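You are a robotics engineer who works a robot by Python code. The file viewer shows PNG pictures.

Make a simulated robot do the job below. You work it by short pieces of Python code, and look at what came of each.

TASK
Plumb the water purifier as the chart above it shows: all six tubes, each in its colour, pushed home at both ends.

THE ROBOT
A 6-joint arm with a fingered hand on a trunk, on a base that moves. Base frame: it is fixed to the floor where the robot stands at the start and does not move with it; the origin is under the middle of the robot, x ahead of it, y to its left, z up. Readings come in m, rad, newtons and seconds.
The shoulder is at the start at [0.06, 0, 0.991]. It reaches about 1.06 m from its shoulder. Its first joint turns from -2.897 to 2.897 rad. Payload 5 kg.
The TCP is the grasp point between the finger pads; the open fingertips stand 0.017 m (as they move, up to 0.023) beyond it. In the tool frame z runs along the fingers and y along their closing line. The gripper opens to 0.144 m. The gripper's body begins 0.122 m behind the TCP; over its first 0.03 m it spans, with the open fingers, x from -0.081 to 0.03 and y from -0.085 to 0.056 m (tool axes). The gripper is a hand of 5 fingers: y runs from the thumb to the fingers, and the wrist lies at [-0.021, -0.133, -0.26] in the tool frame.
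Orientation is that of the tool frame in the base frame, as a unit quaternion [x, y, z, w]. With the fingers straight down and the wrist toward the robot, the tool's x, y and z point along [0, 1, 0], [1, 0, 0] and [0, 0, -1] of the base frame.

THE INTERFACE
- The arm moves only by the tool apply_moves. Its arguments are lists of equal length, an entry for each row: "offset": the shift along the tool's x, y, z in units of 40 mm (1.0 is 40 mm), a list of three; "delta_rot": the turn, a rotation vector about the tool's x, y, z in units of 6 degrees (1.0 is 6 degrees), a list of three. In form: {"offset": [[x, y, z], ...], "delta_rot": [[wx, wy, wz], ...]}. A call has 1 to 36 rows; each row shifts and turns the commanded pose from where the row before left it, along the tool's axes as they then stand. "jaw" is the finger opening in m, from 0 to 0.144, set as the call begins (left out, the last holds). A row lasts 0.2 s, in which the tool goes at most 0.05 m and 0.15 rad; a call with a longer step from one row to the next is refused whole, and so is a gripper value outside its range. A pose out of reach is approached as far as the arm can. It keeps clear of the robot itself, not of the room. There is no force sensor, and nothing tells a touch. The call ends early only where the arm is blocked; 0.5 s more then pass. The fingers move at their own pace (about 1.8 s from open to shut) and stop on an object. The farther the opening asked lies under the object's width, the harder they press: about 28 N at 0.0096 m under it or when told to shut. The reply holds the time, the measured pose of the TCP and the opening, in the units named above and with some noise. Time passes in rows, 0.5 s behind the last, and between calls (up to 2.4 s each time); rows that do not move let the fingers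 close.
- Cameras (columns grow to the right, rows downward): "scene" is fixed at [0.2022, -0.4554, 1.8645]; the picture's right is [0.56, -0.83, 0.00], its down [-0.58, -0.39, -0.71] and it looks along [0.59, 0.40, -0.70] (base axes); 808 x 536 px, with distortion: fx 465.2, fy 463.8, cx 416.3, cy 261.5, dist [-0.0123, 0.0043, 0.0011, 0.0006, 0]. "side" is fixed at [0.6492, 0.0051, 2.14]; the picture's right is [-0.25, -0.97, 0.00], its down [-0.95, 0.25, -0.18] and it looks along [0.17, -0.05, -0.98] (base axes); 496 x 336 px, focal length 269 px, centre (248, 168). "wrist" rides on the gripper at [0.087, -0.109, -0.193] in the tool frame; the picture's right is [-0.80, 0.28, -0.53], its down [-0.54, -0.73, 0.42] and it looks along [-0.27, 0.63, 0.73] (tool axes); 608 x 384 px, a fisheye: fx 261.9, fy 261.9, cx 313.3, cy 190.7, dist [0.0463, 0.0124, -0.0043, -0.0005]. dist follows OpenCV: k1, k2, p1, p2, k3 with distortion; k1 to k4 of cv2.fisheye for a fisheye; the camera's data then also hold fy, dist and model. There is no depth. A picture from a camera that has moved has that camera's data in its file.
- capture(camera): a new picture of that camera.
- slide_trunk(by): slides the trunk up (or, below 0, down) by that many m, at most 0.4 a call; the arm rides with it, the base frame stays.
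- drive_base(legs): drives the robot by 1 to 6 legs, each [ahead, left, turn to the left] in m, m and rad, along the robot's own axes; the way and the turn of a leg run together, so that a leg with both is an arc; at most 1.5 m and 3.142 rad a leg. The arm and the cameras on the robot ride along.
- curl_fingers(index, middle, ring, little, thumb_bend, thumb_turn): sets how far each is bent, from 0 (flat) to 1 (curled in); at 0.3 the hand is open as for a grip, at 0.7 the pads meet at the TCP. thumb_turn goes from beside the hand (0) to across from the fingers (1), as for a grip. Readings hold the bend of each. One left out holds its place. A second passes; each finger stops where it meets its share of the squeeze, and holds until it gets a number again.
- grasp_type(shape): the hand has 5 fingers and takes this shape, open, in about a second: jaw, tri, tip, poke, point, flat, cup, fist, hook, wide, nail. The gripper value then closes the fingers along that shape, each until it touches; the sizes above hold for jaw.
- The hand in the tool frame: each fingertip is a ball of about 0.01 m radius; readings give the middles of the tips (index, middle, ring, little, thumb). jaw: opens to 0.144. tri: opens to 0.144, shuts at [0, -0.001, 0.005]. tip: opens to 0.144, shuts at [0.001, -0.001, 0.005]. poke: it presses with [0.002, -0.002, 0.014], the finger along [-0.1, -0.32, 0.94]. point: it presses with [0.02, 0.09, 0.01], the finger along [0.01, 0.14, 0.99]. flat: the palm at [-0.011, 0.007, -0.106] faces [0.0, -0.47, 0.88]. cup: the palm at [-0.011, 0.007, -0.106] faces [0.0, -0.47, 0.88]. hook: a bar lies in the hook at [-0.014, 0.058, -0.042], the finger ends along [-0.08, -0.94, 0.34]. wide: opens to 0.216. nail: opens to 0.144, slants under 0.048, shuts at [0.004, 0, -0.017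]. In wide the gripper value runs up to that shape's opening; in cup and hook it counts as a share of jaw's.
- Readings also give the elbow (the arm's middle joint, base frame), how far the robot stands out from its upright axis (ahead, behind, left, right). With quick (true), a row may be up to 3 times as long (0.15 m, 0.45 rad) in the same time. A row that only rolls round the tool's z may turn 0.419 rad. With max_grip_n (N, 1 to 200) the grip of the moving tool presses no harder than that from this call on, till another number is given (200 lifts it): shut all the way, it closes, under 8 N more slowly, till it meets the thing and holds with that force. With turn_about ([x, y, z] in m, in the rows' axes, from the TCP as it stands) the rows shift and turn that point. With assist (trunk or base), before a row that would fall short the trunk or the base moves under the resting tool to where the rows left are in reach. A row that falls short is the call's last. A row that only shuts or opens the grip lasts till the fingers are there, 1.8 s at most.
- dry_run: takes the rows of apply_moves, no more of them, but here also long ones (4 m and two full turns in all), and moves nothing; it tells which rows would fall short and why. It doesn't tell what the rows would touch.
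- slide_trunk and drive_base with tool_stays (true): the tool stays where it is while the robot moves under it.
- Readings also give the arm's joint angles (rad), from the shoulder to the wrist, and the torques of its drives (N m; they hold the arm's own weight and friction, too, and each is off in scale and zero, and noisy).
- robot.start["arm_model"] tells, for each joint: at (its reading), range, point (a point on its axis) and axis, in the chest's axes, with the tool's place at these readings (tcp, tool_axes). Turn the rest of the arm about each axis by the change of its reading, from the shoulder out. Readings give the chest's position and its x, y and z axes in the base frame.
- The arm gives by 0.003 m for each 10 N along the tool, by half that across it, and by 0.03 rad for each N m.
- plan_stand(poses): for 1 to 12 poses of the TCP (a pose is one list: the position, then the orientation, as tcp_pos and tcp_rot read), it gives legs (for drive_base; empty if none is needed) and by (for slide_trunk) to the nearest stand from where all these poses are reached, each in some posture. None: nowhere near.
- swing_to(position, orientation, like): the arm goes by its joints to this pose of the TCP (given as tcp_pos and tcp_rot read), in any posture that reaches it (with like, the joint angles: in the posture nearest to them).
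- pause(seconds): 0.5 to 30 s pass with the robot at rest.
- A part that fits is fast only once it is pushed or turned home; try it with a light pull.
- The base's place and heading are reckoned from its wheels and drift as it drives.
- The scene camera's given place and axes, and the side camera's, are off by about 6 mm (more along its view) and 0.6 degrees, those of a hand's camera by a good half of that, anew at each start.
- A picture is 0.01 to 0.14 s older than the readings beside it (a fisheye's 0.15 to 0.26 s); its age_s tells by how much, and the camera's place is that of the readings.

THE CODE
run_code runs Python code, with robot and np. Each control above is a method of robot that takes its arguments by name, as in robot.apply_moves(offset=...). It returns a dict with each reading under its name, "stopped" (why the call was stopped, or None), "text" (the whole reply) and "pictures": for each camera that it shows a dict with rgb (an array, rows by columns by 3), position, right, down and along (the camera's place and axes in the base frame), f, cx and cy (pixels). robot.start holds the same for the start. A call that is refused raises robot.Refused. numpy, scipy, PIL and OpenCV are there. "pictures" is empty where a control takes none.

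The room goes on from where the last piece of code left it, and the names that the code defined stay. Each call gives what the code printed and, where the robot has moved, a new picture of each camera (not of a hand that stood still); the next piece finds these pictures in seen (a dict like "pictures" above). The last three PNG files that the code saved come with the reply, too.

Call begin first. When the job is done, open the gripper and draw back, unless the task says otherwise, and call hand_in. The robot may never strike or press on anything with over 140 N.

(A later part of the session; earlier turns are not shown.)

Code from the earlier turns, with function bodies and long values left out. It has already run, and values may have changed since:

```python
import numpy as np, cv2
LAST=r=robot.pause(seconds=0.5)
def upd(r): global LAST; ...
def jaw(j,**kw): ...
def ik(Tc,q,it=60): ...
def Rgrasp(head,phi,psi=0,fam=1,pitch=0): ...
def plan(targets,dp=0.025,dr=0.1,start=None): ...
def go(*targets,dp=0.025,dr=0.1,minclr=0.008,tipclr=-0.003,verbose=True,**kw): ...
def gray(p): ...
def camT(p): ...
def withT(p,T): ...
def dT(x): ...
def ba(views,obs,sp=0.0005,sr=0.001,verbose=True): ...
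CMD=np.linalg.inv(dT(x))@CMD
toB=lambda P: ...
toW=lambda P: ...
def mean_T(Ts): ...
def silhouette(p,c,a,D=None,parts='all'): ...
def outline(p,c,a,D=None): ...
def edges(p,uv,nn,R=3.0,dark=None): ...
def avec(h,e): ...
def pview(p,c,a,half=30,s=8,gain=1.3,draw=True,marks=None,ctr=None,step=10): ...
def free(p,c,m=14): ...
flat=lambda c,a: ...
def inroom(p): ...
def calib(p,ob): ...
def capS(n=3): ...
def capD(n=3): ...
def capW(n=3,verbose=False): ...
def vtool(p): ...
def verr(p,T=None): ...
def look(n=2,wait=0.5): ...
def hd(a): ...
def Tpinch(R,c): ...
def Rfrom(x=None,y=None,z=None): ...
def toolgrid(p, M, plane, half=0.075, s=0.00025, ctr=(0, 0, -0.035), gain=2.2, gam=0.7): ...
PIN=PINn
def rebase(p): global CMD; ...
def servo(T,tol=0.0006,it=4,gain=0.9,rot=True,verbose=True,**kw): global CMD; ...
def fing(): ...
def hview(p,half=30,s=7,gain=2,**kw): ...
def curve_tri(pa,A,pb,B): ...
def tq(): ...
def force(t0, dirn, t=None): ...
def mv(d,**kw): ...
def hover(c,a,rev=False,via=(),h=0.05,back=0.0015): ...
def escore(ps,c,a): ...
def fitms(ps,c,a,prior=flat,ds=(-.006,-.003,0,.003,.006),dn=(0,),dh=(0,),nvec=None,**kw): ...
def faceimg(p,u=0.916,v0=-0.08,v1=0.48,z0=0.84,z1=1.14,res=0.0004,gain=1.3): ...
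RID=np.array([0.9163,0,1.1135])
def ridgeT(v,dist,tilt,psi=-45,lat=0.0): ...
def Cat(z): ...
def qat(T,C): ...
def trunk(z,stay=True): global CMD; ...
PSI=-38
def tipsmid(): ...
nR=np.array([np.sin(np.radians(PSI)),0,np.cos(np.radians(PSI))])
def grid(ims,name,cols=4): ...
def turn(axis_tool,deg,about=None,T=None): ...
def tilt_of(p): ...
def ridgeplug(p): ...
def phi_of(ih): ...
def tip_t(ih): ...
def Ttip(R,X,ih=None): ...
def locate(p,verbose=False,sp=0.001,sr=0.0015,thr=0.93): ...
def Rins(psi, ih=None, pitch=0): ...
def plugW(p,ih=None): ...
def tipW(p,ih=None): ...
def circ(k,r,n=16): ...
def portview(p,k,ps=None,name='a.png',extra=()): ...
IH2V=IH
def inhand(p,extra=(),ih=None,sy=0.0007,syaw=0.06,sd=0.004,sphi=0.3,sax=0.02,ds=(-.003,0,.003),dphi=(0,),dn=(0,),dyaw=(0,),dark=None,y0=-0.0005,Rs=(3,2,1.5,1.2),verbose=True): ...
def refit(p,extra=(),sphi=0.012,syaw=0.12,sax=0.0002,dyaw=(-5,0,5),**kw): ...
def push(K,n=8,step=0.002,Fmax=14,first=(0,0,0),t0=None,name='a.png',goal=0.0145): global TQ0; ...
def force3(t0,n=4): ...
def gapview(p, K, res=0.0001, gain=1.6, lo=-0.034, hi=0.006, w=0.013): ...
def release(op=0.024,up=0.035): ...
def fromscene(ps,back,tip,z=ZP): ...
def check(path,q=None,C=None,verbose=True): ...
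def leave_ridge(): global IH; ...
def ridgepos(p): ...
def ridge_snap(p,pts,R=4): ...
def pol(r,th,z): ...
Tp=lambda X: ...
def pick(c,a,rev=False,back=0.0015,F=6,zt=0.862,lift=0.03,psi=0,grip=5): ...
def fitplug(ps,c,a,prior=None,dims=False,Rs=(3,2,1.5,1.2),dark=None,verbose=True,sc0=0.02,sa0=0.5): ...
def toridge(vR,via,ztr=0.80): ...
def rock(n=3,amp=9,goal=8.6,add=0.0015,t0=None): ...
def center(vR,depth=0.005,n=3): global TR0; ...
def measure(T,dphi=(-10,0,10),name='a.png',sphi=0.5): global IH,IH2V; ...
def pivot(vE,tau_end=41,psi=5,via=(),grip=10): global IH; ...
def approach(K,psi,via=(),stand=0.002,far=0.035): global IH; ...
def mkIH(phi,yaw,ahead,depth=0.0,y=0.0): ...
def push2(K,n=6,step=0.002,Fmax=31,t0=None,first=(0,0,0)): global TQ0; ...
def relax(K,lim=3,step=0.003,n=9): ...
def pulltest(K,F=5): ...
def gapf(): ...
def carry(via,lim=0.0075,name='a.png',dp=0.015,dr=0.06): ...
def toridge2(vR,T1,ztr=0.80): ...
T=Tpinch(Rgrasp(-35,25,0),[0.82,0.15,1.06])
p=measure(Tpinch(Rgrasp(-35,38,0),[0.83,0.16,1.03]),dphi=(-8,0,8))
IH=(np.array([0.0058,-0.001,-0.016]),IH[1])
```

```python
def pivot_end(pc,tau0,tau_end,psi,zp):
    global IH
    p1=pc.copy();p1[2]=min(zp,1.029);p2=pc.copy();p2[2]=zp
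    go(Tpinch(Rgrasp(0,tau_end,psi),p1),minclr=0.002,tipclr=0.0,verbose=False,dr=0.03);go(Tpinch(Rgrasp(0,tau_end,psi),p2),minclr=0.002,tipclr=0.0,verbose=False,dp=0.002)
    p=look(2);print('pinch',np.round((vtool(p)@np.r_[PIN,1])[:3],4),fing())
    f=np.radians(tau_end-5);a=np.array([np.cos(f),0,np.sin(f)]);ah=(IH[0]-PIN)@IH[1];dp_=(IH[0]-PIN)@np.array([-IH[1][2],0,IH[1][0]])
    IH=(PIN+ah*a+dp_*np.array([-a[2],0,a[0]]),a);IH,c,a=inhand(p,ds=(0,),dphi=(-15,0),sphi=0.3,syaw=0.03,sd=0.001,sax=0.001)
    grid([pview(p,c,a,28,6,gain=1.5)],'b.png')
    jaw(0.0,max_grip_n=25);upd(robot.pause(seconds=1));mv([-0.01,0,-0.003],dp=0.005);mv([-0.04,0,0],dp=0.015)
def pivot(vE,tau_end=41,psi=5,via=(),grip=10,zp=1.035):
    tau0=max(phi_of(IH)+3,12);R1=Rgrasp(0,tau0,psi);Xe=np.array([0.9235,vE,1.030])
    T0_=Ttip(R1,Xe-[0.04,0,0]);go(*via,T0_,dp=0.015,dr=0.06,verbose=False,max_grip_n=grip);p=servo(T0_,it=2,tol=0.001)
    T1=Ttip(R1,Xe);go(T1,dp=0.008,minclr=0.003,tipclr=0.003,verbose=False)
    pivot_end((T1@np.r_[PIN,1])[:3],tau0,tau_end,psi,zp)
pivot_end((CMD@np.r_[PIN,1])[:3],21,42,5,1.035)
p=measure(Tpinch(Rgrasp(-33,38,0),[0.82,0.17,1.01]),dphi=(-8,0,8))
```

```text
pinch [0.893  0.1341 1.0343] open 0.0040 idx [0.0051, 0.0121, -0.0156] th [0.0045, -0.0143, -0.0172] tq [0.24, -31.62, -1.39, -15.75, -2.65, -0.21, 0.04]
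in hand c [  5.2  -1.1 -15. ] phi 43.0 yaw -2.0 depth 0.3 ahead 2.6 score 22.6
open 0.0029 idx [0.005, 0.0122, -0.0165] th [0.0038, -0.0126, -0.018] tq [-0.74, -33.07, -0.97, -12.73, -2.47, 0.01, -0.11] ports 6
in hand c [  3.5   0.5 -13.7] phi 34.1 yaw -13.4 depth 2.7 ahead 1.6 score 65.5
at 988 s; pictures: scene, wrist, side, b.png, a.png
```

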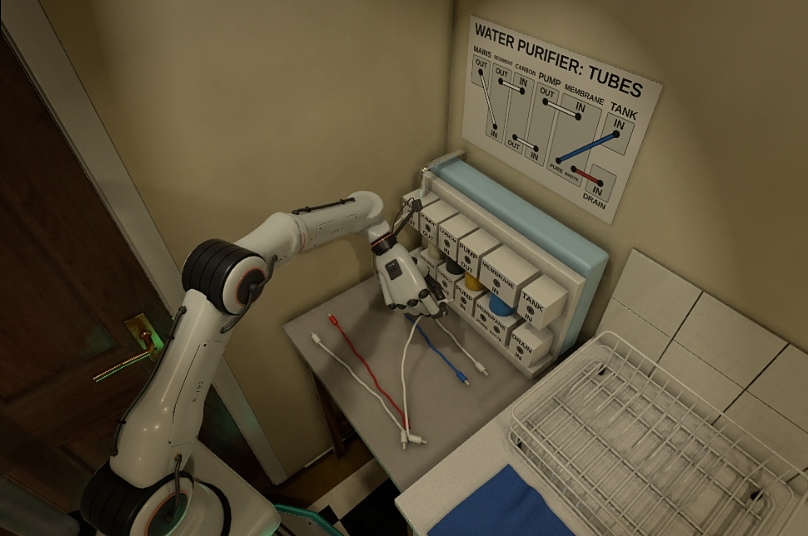

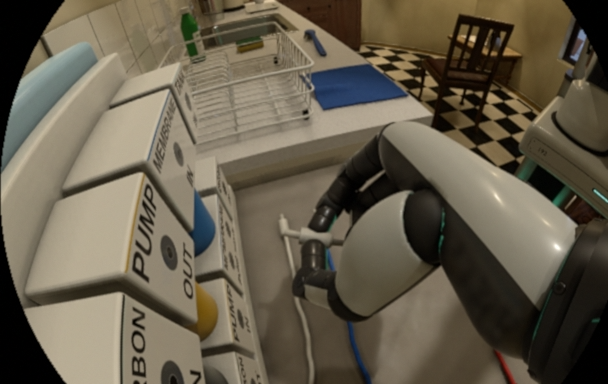

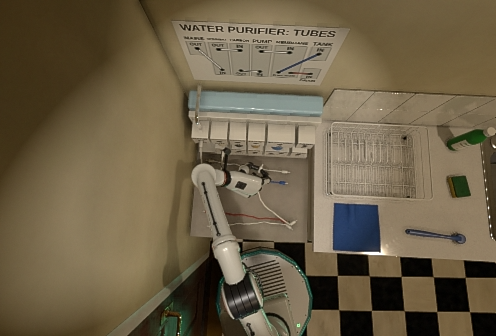

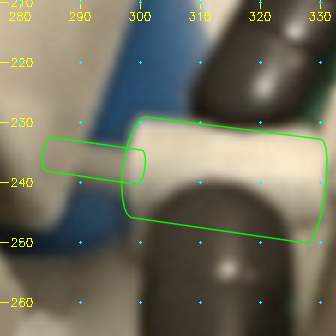

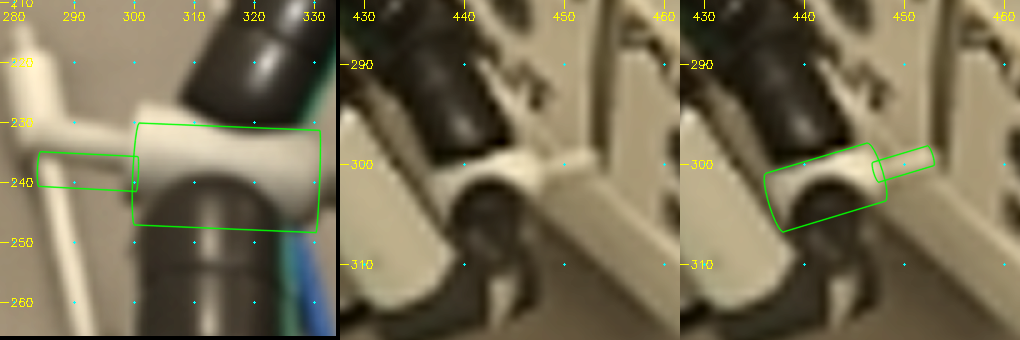

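```python
IH=mkIH(30,-3,0.002,0.001,-0.0003)
p=measure(Tpinch(Rgrasp(-30,36,0),[0.835,0.19,1.02]),dphi=(-8,0,8))
```

```text
open 0.0033 idx [0.0051, 0.0108, -0.0156] th [0.0029, -0.0126, -0.0186] tq [0.0, -33.92, -0.79, -13.27, -2.51, -0.22, -0.08] ports 4
in hand c [  4.    0.4 -13.2] phi 21.9 yaw -4.0 depth 3.3 ahead 1.9 score 68.4
at 990 s; pictures: scene, wrist, side, a.png
```

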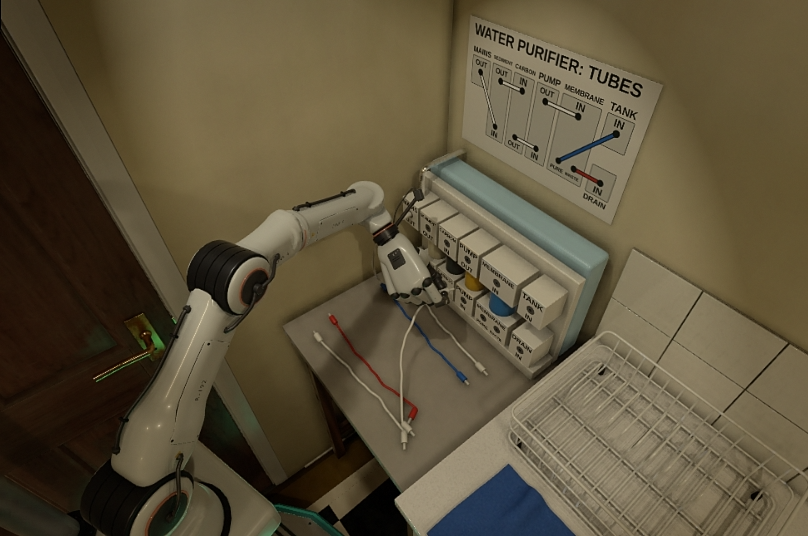

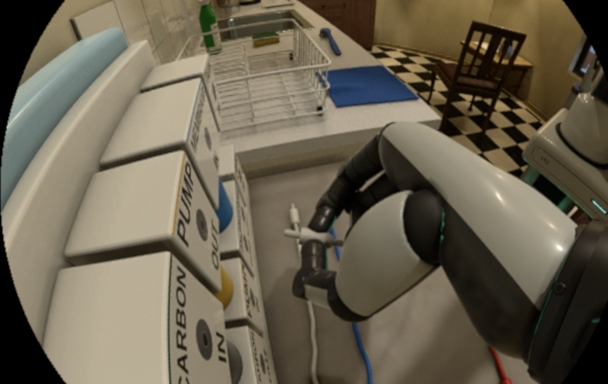

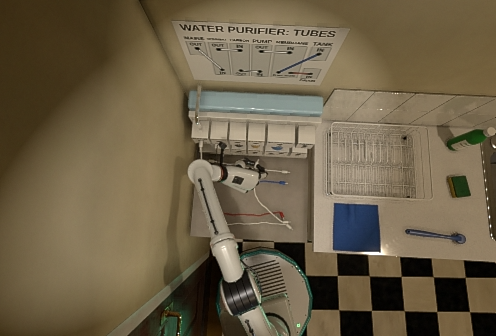

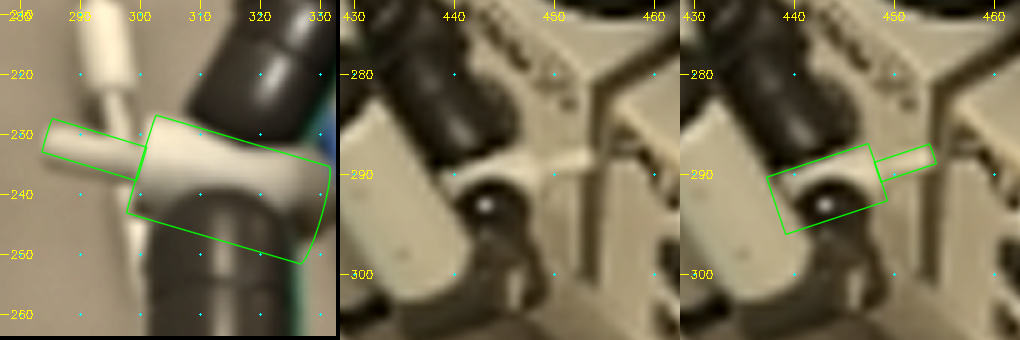

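```python
ims=[]
def st(p):
    ih,c,a=inhand(p,ih=IH2V,ds=(0,),dphi=(-6,0),sphi=0.3,syaw=0.005,sd=0.0005,sax=0.0005,y0=IH2V[0][1],sy=0.002);ims.append(pview(p,c,a,28,6,gain=1.4));print('   ',fing())
st(capW(2));st(look(2,2.0));jaw(0.0,max_grip_n=40);st(look(2,1.0));st(look(2,2.0));grid(ims,'a.png')
```

```text
in hand c [  4.5   0.9 -12.9] phi 25.1 yaw -4.0 depth 3.3 ahead 2.5 score 28.5
    open 0.0033 idx [0.0051, 0.0108, -0.0156] th [0.0029, -0.0126, -0.0186] tq [0.0, -33.92, -0.79, -13.27, -2.51, -0.22, -0.08]
in hand c [  4.4   0.  -13.1] phi 23.4 yaw -4.1 depth 3.2 ahead 2.3 score 20.6
    open 0.0031 idx [0.0069, 0.0109, -0.0156] th [0.0036, -0.0144, -0.0169] tq [-0.38, -33.41, -0.76, -13.33, -2.52, -0.19, -0.01]
in hand c [  5.    0.1 -12.9] phi 8.8 yaw -4.1 depth 3.8 ahead 2.0 score 27.4
    open 0.0043 idx [0.0058, 0.0112, -0.0165] th [0.0057, -0.0142, -0.0179] tq [-0.34, -32.99, -1.2, -13.35, -2.44, -0.16, -0.04]
in hand c [  4.8  -0.1 -12.9] phi 9.3 yaw -4.0 depth 3.8 ahead 1.9 score 24.1
    open 0.0041 idx [0.0058, 0.0112, -0.0165] th [0.0057, -0.0142, -0.0179] tq [-0.59, -32.74, -1.04, -13.17, -2.53, -0.18, 0.02]
at 996 s; pictures: scene, wrist, side, a.png
```

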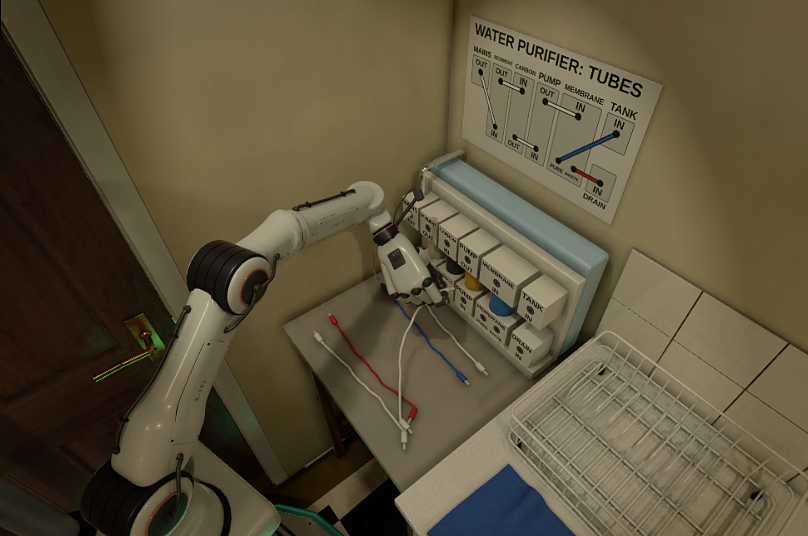

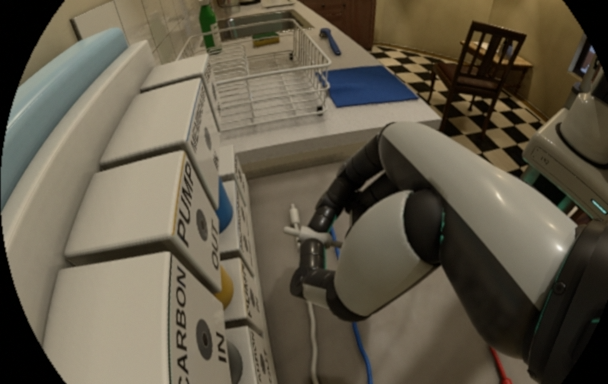

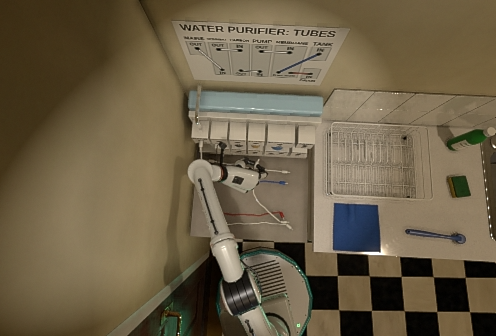

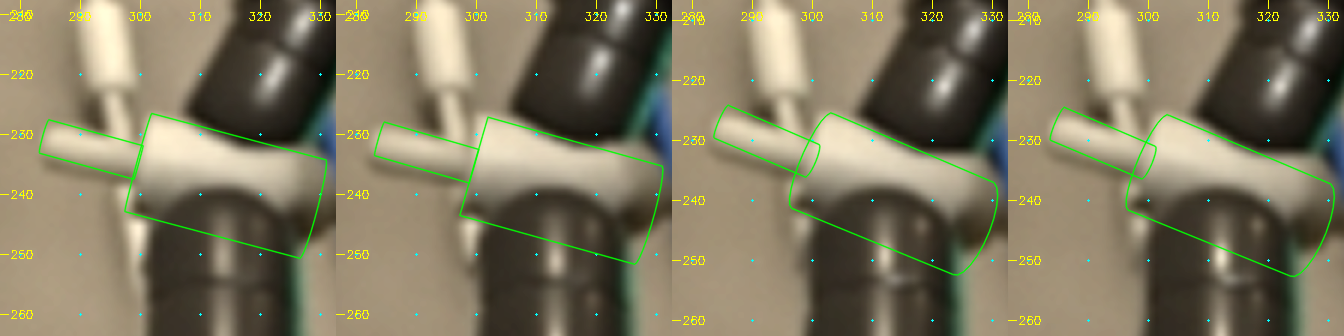

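```python
print(LAST['fingertips'])
T1=Tpinch(Rgrasp(65,15,-22),[0.80,0.19,1.11])
q=check(plan([Tpinch(Rgrasp(10,25,0),[0.82,0.18,1.08]),T1]))['qf']
for zt in (1.12,1.0,0.9,0.8,0.75):
    q1=q.copy()
    for zz in np.linspace(1.12,zt,6): q1,e=ik(np.linalg.inv(Cat(zz))@T1,q1)
    for tl in (30,40):
        r=check(plan([ridgeT(0.19,0.07,15,PSI),ridgeT(0.19,0.02,0,PSI),ridgeT(0.19,0.007,-9,PSI),ridgeT(0.19,0.007,tl,PSI)],start=T1),q=q1,C=Cat(zt),verbose=False);r.pop('qf');print(zt,tl,r)
```

```text
[[0.0058, 0.0112, -0.0165], [-0.0124, -0.0031, -0.0831], [-0.0352, -0.0063, -0.0927], [-0.0531, -0.0067, -0.1003], [0.0057, -0.0142, -0.0179]]
{'err': np.float64(0.0), 'margin': np.float64(0.51), 'maxdq': np.float64(0.08), 'minq6': np.float64(0.45), 'q': array([ 0.06,  0.09,  2.06, -1.74,  0.45,  2.03]), 'tips': (0.0633, 'ttip', 'pur', 0), 'body': (0.0426, 'wrist', 'wallL', 0)}
1.12 30 {'err': np.float64(0.0), 'margin': np.float64(-1.35), 'maxdq': np.float64(0.44), 'minq6': np.float64(0.28), 'q': array([ 0.39,  0.46,  1.78, -4.21,  0.78,  4.  ]), 'tips': (0.0094, 'itip', 'pur', 10), 'body': (0.0145, 'lPIP', 'pur', 17)}
1.12 40 {'err': np.float64(0.0), 'margin': np.float64(-1.54), 'maxdq': np.float64(0.44), 'minq6': np.float64(0.28), 'q': array([ 0.45,  0.54,  1.72, -4.4 ,  0.98,  4.12]), 'tips': (0.0094, 'itip', 'pur', 10), 'body': (0.0033, 'lPIP', 'pur', 19)}
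1.0 30 {'err': np.float64(0.0), 'margin': np.float64(-1.59), 'maxdq': np.float64(2.35), 'minq6': np.float64(0.04), 'q': array([ 0.39,  0.31,  1.68,  1.8 ,  0.62, -1.85]), 'tips': (0.0094, 'itip', 'pur', 10), 'body': (0.0145, 'lPIP', 'pur', 17)}
1.0 40 {'err': np.float64(0.0), 'margin': np.float64(-1.59), 'maxdq': np.float64(2.35), 'minq6': np.float64(0.04), 'q': array([ 0.45,  0.39,  1.63,  1.7 ,  0.85, -1.81]), 'tips': (0.0094, 'itip', 'pur', 10), 'body': (0.0033, 'lPIP', 'pur', 19)}
0.9 30 {'err': np.float64(0.0), 'margin': np.float64(0.9), 'maxdq': np.float64(0.86), 'minq6': np.float64(0.14), 'q': array([ 0.39,  0.25,  1.51,  1.41,  0.57, -1.38]), 'tips': (0.0094, 'itip', 'pur', 10), 'body': (0.0145, 'lPIP', 'pur', 17)}
0.9 40 {'err': np.float64(0.0), 'margin': np.float64(0.9), 'maxdq': np.float64(0.81), 'minq6': np.float64(0.14), 'q': array([ 0.45,  0.32,  1.47,  1.46,  0.79, -1.46]), 'tips': (0.0094, 'itip', 'pur', 10), 'body': (0.0033, 'lPIP', 'pur', 19)}
0.8 30 {'err': np.float64(0.0), 'margin': np.float64(1.18), 'maxdq': np.float64(0.33), 'minq6': np.float64(0.43), 'q': array([ 0.39,  0.26,  1.25,  0.97,  0.64, -0.92]), 'tips': (0.0094, 'itip', 'pur', 10), 'body': (0.0145, 'lPIP', 'pur', 17)}
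0.8 40 {'err': np.float64(0.0), 'margin': np.float64(1.18), 'maxdq': np.float64(0.32), 'minq6': np.float64(0.43), 'q': array([ 0.45,  0.32,  1.23,  1.16,  0.81, -1.08]), 'tips': (0.0094, 'itip', 'pur', 10), 'body': (0.0033, 'lPIP', 'pur', 19)}
0.75 30 {'err': np.float64(0.0), 'margin': np.float64(0.98), 'maxdq': np.float64(0.25), 'minq6': np.float64(0.59), 'q': array([ 0.39,  0.3 ,  1.08,  0.77,  0.72, -0.72]), 'tips': (0.0094, 'itip', 'pur', 10), 'body': (0.0145, 'lPIP', 'pur', 17)}
0.75 40 {'err': np.float64(0.0), 'margin': np.float64(0.98), 'maxdq': np.float64(0.24), 'minq6': np.float64(0.59), 'q': array([ 0.45,  0.35,  1.06,  1.  ,  0.85, -0.89]), 'tips': (0.0094, 'itip', 'pur', 10), 'body': (0.0033, 'lPIP', 'pur', 19)}
at 996 s; pictures: none, as the robot has not moved
```

```python
go(Tpinch(Rgrasp(10,25,0),[0.82,0.18,1.08]),dp=0.015,dr=0.06,verbose=False);p=toridge2(0.19,T1)
TR0=tq();ims=[]
for d in (0.014,0.010,0.006,0.003):
    go(ridgeT(0.19,d,5,PSI),dp=0.002,minclr=-0.01,tipclr=-0.015,verbose=False);p=look(1);print(ridgepos(p),'F %.1f'%force(TR0,nR),LAST['opening'],'%.1f'%gapf());ims.append(pview(p,*ridgeplug(p),28,6,gain=1.7))
grid(ims,'a.png')
```

```text
trunk 0.8051 [0.805 0.187 1.095] [0.061, 0.005, 0.0, 1.375, -0.792, 0.962, 0.646]
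open 0.0038 idx [0.0058, 0.0112, -0.0165] th [0.0042, -0.0129, -0.0171] tq [-0.54, -20.54, -1.31, -17.12, -1.4, -2.76, 0.0]
servo 1 left mm [-0.4 -0.4  0.1] deg [ 0.29 -0.08 -0.32] ports 6
open 0.0039 idx [0.0058, 0.0112, -0.0165] th [0.0042, -0.0129, -0.0171] tq [-0.67, -25.45, -1.13, -17.68, -0.34, -3.21, 0.09]
(14.6, -0.6) F 2.2 0.0042 4.1
(13.9, -0.6) F 4.4 0.0051 4.3
(12.7, 0.3) F 6.0 0.006 5.3
(11.9, 0.3) F 8.7 0.0065 3.7
at 1020 s; pictures: scene, wrist, side, b.png, a.png
```

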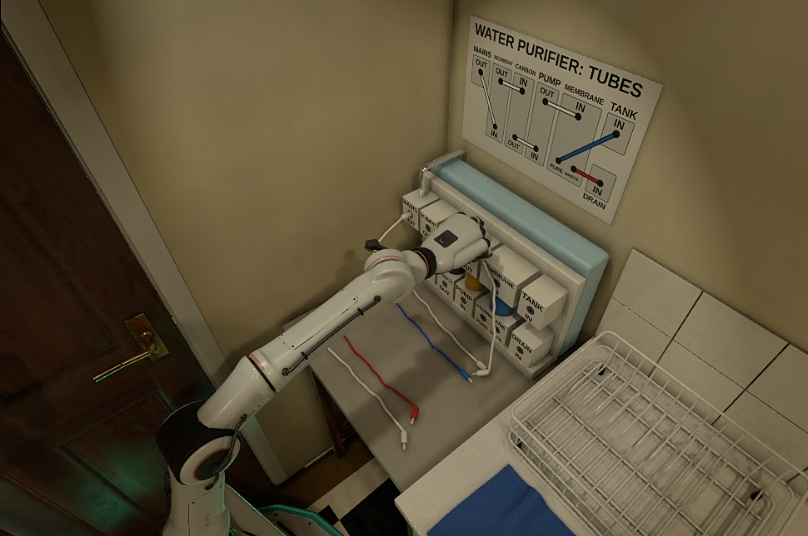

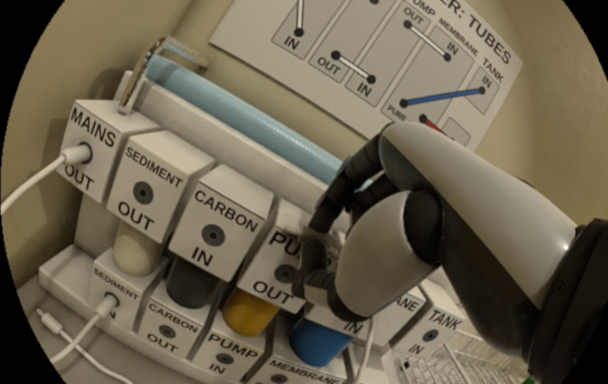

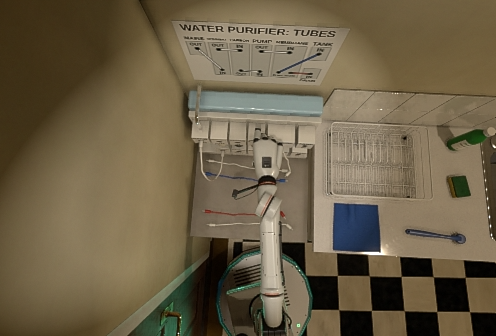

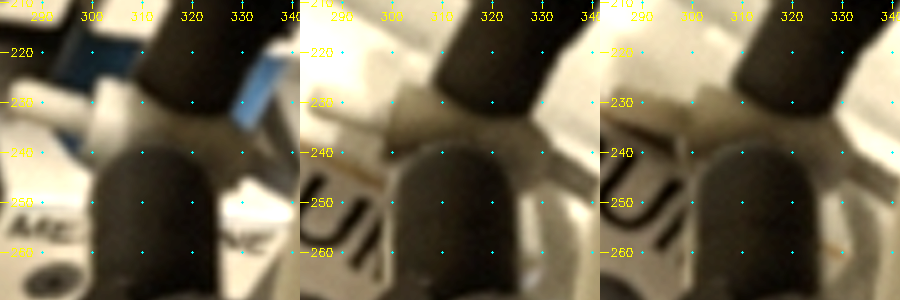

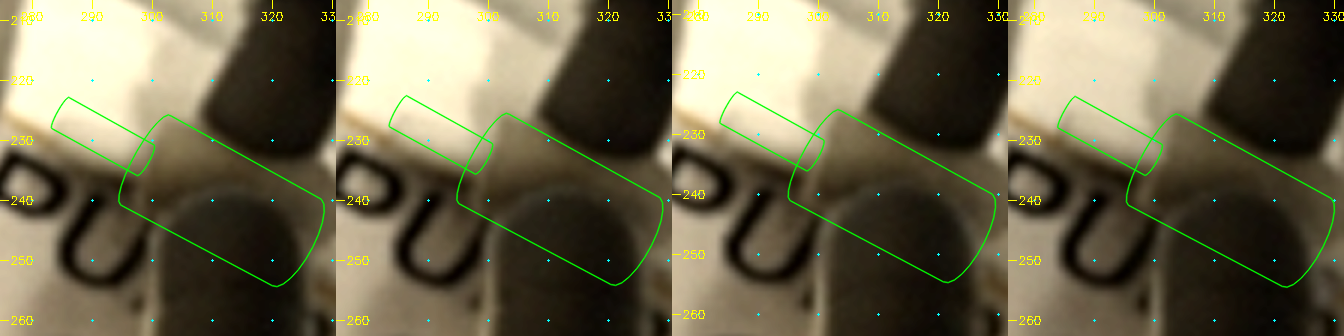

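```python
def rock2(seq,goal=8.3,Fw=11,cmd=None,vR=0.19):
    # walk the plug into the pinch while the hand tilts through seq (deg); the push is eased as it gets there
    global DCMD
    ims=[]
    for tl in seq:
        go(ridgeT(vR,DCMD,tl,PSI),minclr=-0.015,tipclr=-0.02,verbose=False,dr=0.04,dp=0.003);p=look(1,0.5);d=ridgepos(p);f=force(TR0,nR)
        print('(%.0f: d%.1f l%.1f F%.1f o%.1f c%.1f)'%(tl,d[0],d[1],f,LAST['opening']*1000,DCMD*1000),end=' ');ims.append(pview(p,*ridgeplug(p),28,5,gain=1.7))
        if d[0]<goal-1.5: DCMD=max(DCMD+0.002,d[0]/1000-0.001)
        elif d[0]<goal+0.5: DCMD=max(DCMD,d[0]/1000-0.0035)
        elif f<Fw and DCMD>-0.001: DCMD-=0.001
        if LAST['opening']<0.002: print('LOST?');break
    print();grid(ims[-12:],'a.png',6);return p
DCMD=0.003
p=rock2([-3,-10,-3,5,12,5,-3,-10])
```

```text
(-3: d12.2 l0.3 F10.9 o6.5 c3.0) (-10: d11.3 l0.4 F12.2 o6.7 c2.0) (-3: d9.9 l0.6 F8.1 o6.5 c2.0) (5: d8.9 l0.4 F10.1 o6.5 c1.0) (12: d8.3 l0.5 F12.7 o6.6 c0.0) (5: d9.3 l0.4 F6.4 o5.8 c4.8) (-3: d9.8 l-0.0 F9.1 o5.9 c3.8) (-10: d10.5 l0.7 F10.4 o6.4 c2.8)
at 1035 s; pictures: scene, wrist, side, a.png
```

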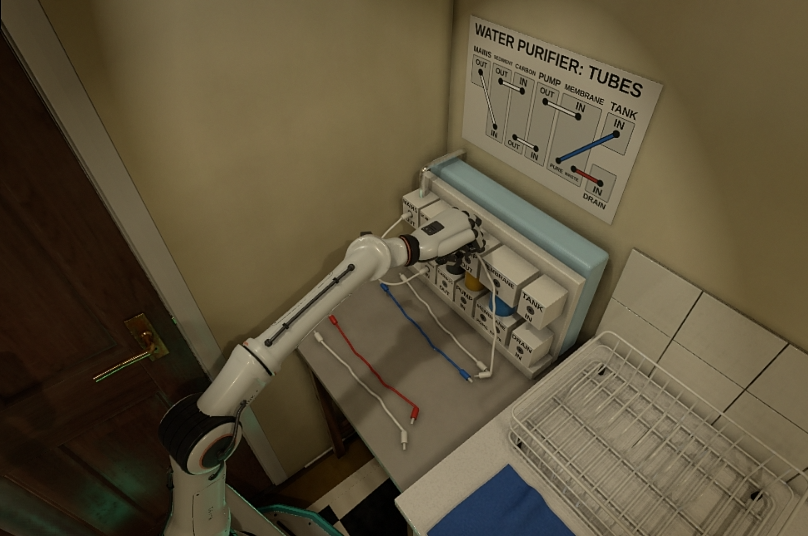

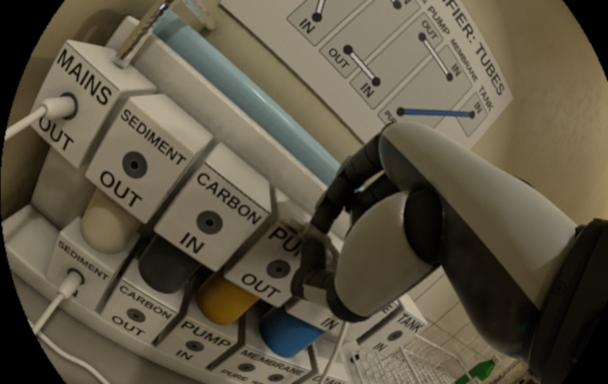

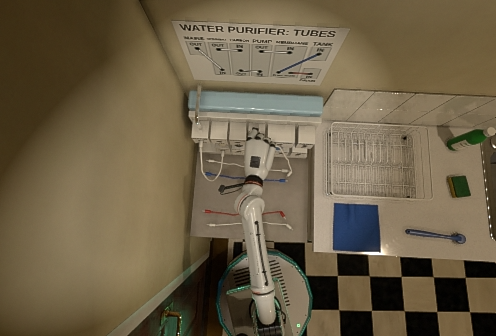

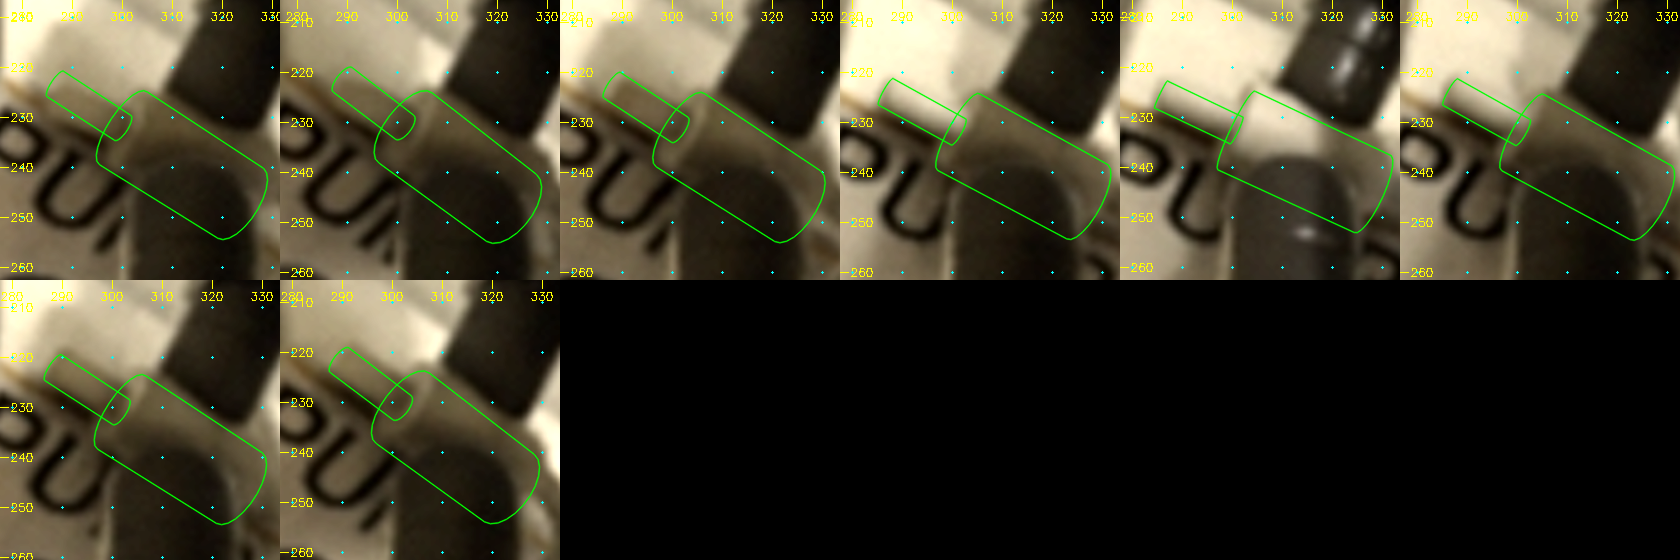

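```python
def roff(p):
    M=vtool(p);f=np.array(LAST['fingertips']);m=(f[0]+f[4])/2;return float(((M@np.r_[m,1])[:3]-RID)@nR*1000-7.3)
def rock2(seq,goal=0.5,Fw=12,vR=0.19,cmin=-0.004):
    global DCMD
    ims=[]
    for tl in seq:
        go(ridgeT(vR,DCMD,tl,PSI),minclr=-0.015,tipclr=-0.02,verbose=False,dr=0.04,dp=0.003);p=look(1,0.5);d=ridgepos(p);f=force(TR0,nR);o=roff(p)
        print('(%.0f: d%.1f off%.1f l%.1f F%.1f o%.1f c%.1f)'%(tl,d[0],o,d[1],f,LAST['opening']*1000,DCMD*1000));ims.append(pview(p,*ridgeplug(p),28,5,gain=1.7))
        if o<goal-1.5: DCMD=max(DCMD+0.002,d[0]/1000-0.002)
        elif o<goal: DCMD=max(DCMD,d[0]/1000-0.004)
        elif f<Fw and DCMD>cmin: DCMD-=0.001
        if LAST['opening']<0.002: print('LOST?');break
    grid(ims[-12:],'a.png',6);return p
DCMD=0.001
p=rock2([0,10,18,10,0,-10,0,10,18]);print(LAST['fingertips'])
```

```text
(0: d9.2 off2.7 l0.7 F8.4 o5.8 c1.0)
(10: d8.6 off2.5 l0.9 F9.3 o6.3 c0.0)
(18: d9.1 off3.3 l1.2 F11.2 o6.5 c-1.0)
(10: d8.2 off2.1 l1.2 F11.6 o6.5 c-2.0)
(0: d8.5 off2.0 l1.5 F12.2 o6.7 c-3.0)
(-10: d8.7 off1.9 l1.4 F14.2 o6.5 c-3.0)
(0: d8.2 off1.7 l1.2 F14.6 o6.7 c-3.0)
(10: d7.8 off1.7 l1.9 F14.2 o6.2 c-3.0)
(18: d8.8 off2.8 l1.2 F15.8 o6.1 c-3.0)
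[[0.0049, 0.0107, -0.0173], [-0.0124, -0.0031, -0.0831], [-0.0352, -0.0063, -0.0927], [-0.0531, -0.0067, -0.1003], [0.0037, -0.0132, -0.0188]]
at 1052 s; pictures: scene, wrist, side, a.png
```

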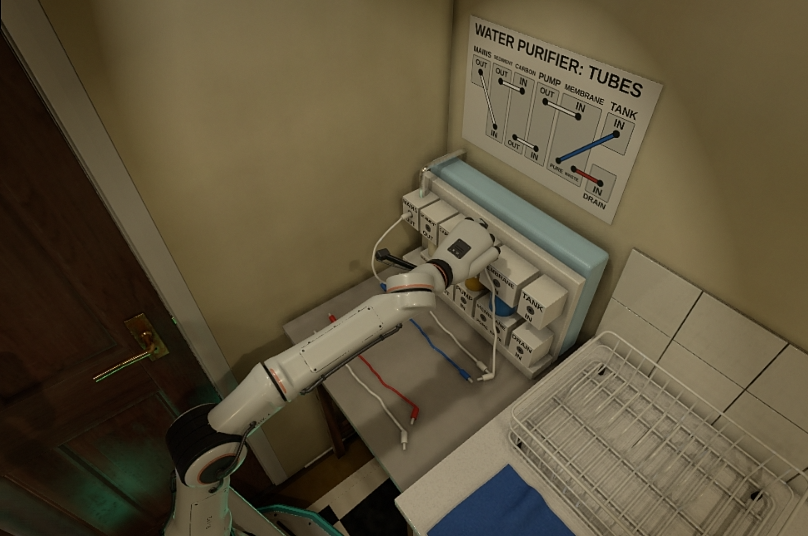

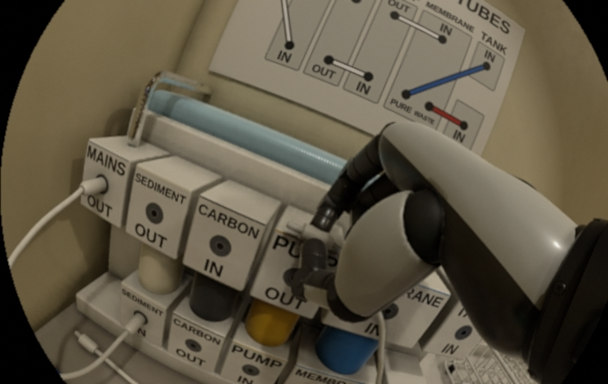

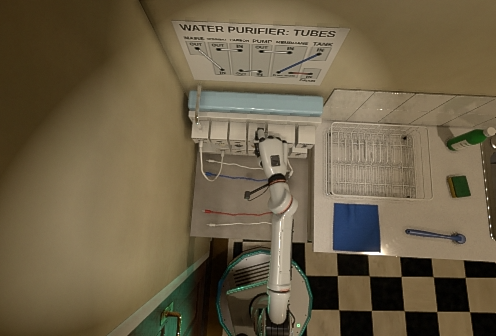

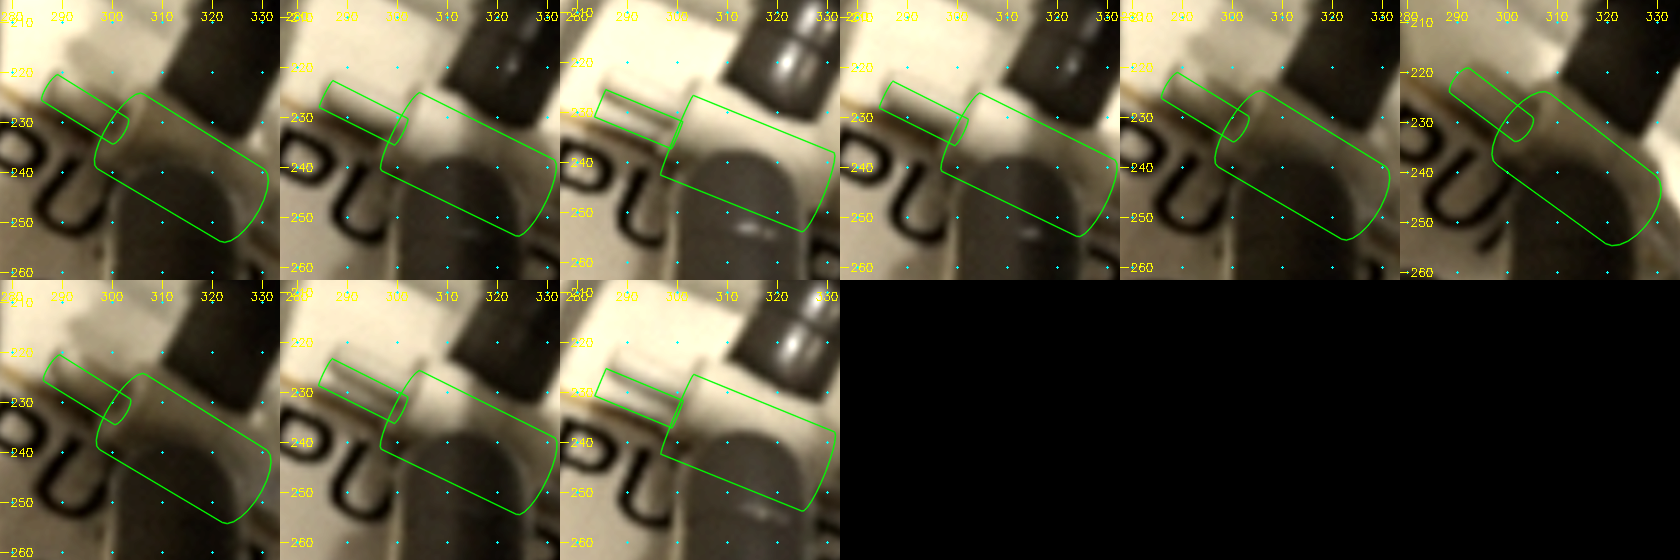

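```python
DCMD=0.0
p=rock2([24,30,37],Fw=10,cmin=0.0)
mv(nR*0.012,dp=0.004);mv(nR*0.03,dp=0.01);p=look(2);rebase(p);print(fing())
IH=mkIH(15,0,0.002,0,-0.0005);IH,c,a=inhand(p,dphi=(-12,0,12),syaw=0.04,sd=0.003,sphi=0.4);grid([pview(p,c,a,28,6,gain=1.5)],'b.png')
```

```text
(24: d9.9 off3.9 l1.3 F7.8 o5.5 c0.0)
(30: d10.3 off4.3 l-0.0 F1.3 o6.0 c0.0)
(37: d10.7 off4.7 l0.5 F-2.4 o6.3 c0.0)
open 0.0040 idx [0.0064, 0.0107, -0.0155] th [0.0029, -0.0141, -0.0178] tq [-0.37, -26.34, -1.32, -17.5, 2.31, -0.4, -0.05]
in hand c [  6.2  -0.8 -17. ] phi 11.0 yaw -0.3 depth -0.6 ahead 2.6 score 28.7
at 1062 s; pictures: scene, wrist, side, a.png, b.png
```

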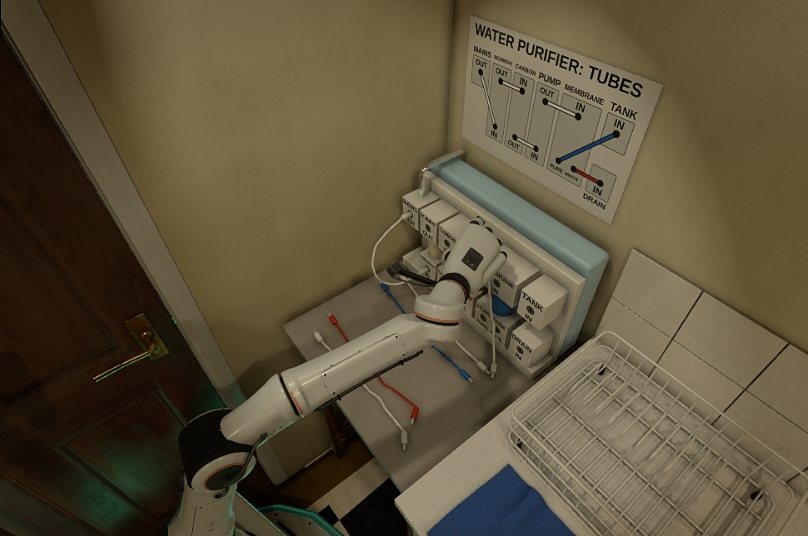

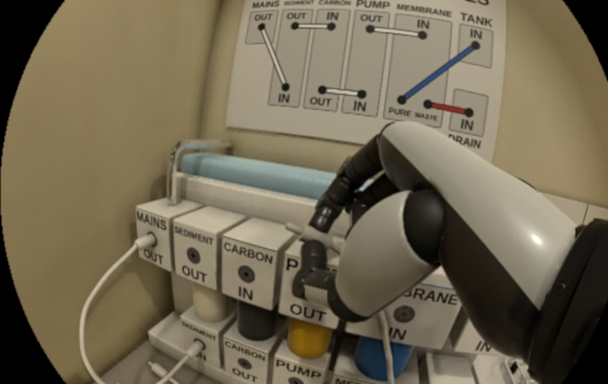

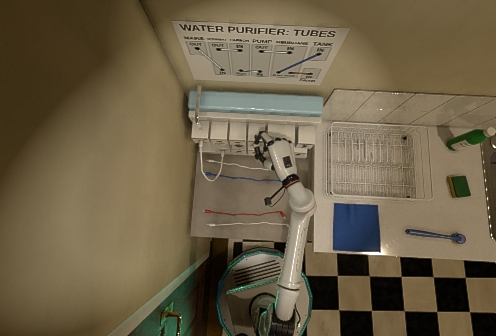

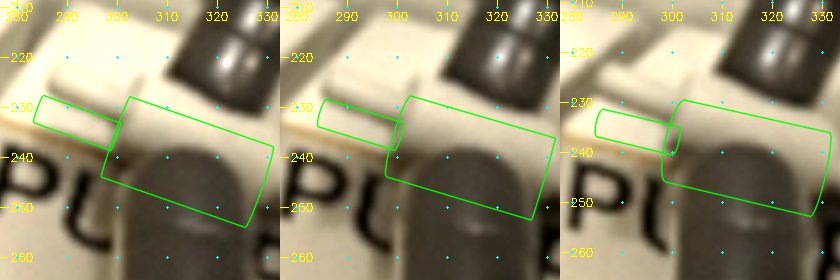

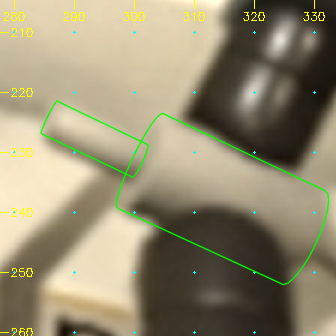

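```python
go(Tpinch(Rgrasp(70,20,-22),[0.83,0.19,1.14]),Tpinch(Rgrasp(50,10,-5),[0.81,0.20,1.11]),dp=0.015,dr=0.06,verbose=False);trunk(1.12);p=look();rebase(p);print(fing())
go(Tpinch(Rgrasp(10,22,0),[0.83,0.18,1.09]),dp=0.015,dr=0.06,verbose=False)
TM=Tpinch(Rgrasp(-30,36,0),[0.835,0.19,1.03]);p=measure(TM,dphi=(-8,0,8))
```

```text
trunk 1.1171 [0.812 0.199 1.091] [0.009, 0.258, 0.0, 1.695, -1.007, 0.894, 1.267]
open 0.0044 idx [0.005, 0.0109, -0.016] th [0.0043, -0.0147, -0.0174] tq [-0.61, -26.18, -0.95, -16.05, -1.68, -1.31, -0.07]
open 0.0044 idx [0.005, 0.0109, -0.016] th [0.0043, -0.0147, -0.0174] tq [0.0, -33.29, -1.36, -13.45, -2.55, -0.34, -0.13] ports 4
in hand c [  6.    0.3 -15.6] phi -0.4 yaw -0.3 depth 1.4 ahead 2.5 score 66.5
at 1083 s; pictures: scene, wrist, side, a.png
```

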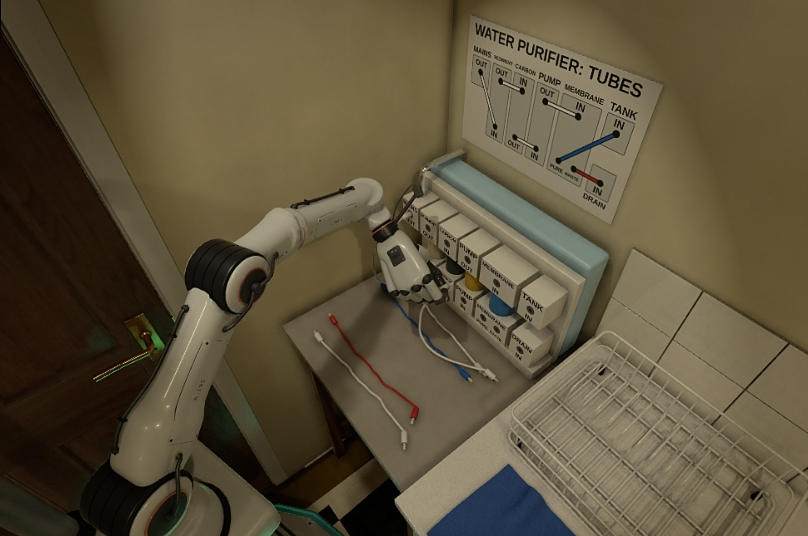

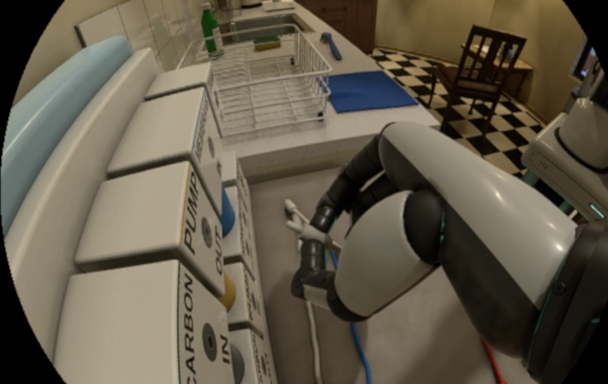

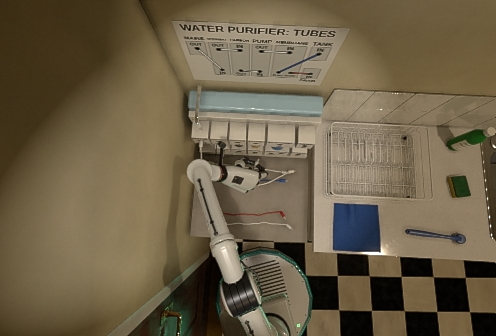

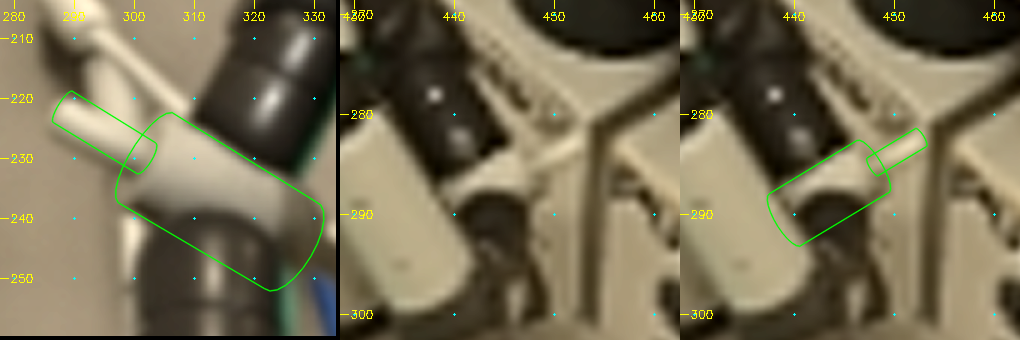

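```python
via=[Tpinch(Rgrasp(20,20,0),[0.80,0.19,1.06]),Tpinch(Rgrasp(70,5,0),[0.74,0.24,1.02]),Tpinch(Rgrasp(100,0,0),[0.70,0.29,0.93]),Tpinch(Rgrasp(105,0,0),[0.69,0.30,0.868])]
check(plan(via));go(*via,dp=0.015,dr=0.06,minclr=0.004);p=look(2);rebase(p);print(fing());ims=[hview(p,28,6,gain=1.8)]
jaw(0.0,max_grip_n=5);p=look(2,1.5);print('cap5',fing());ims.append(hview(p,28,6,gain=1.8))
jaw(0.006,max_grip_n=10);p=look(2,1.5);print('0.006',fing());ims.append(hview(p,28,6,gain=1.8));grid(ims,'a.png')
```

```text
{'err': np.float64(0.0), 'margin': np.float64(0.44), 'maxdq': np.float64(0.85), 'minq6': np.float64(0.07), 'q': array([-0.03,  0.41,  2.12, -2.27,  0.07,  2.3 ]), 'tips': (0.0077, 'itip', 'table', 28), 'body': (0.0147, 'iDIP', 'table', 28)}
at [0.6879 0.2954 0.8513] err mm/deg [-3.5 -1.3  0.3] [-0.49  0.53  0.11] open 0.0039
open 0.0039 idx [0.005, 0.0109, -0.016] th [0.0043, -0.0147, -0.0174] tq [0.09, -24.48, -1.04, -12.01, 0.11, 1.0, 0.0]
cap5 open 0.0040 idx [0.0046, 0.0127, -0.0153] th [0.0042, -0.0163, -0.017] tq [-0.36, -24.73, -1.37, -11.69, 0.04, 1.1, 0.1]
0.006 open 0.0063 idx [0.0046, 0.0132, -0.015] th [0.0035, -0.0156, -0.0167] tq [-0.94, -23.73, -0.91, -12.39, -0.02, 0.96, 0.03]
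at 1100 s; pictures: scene, wrist, side, a.png
```

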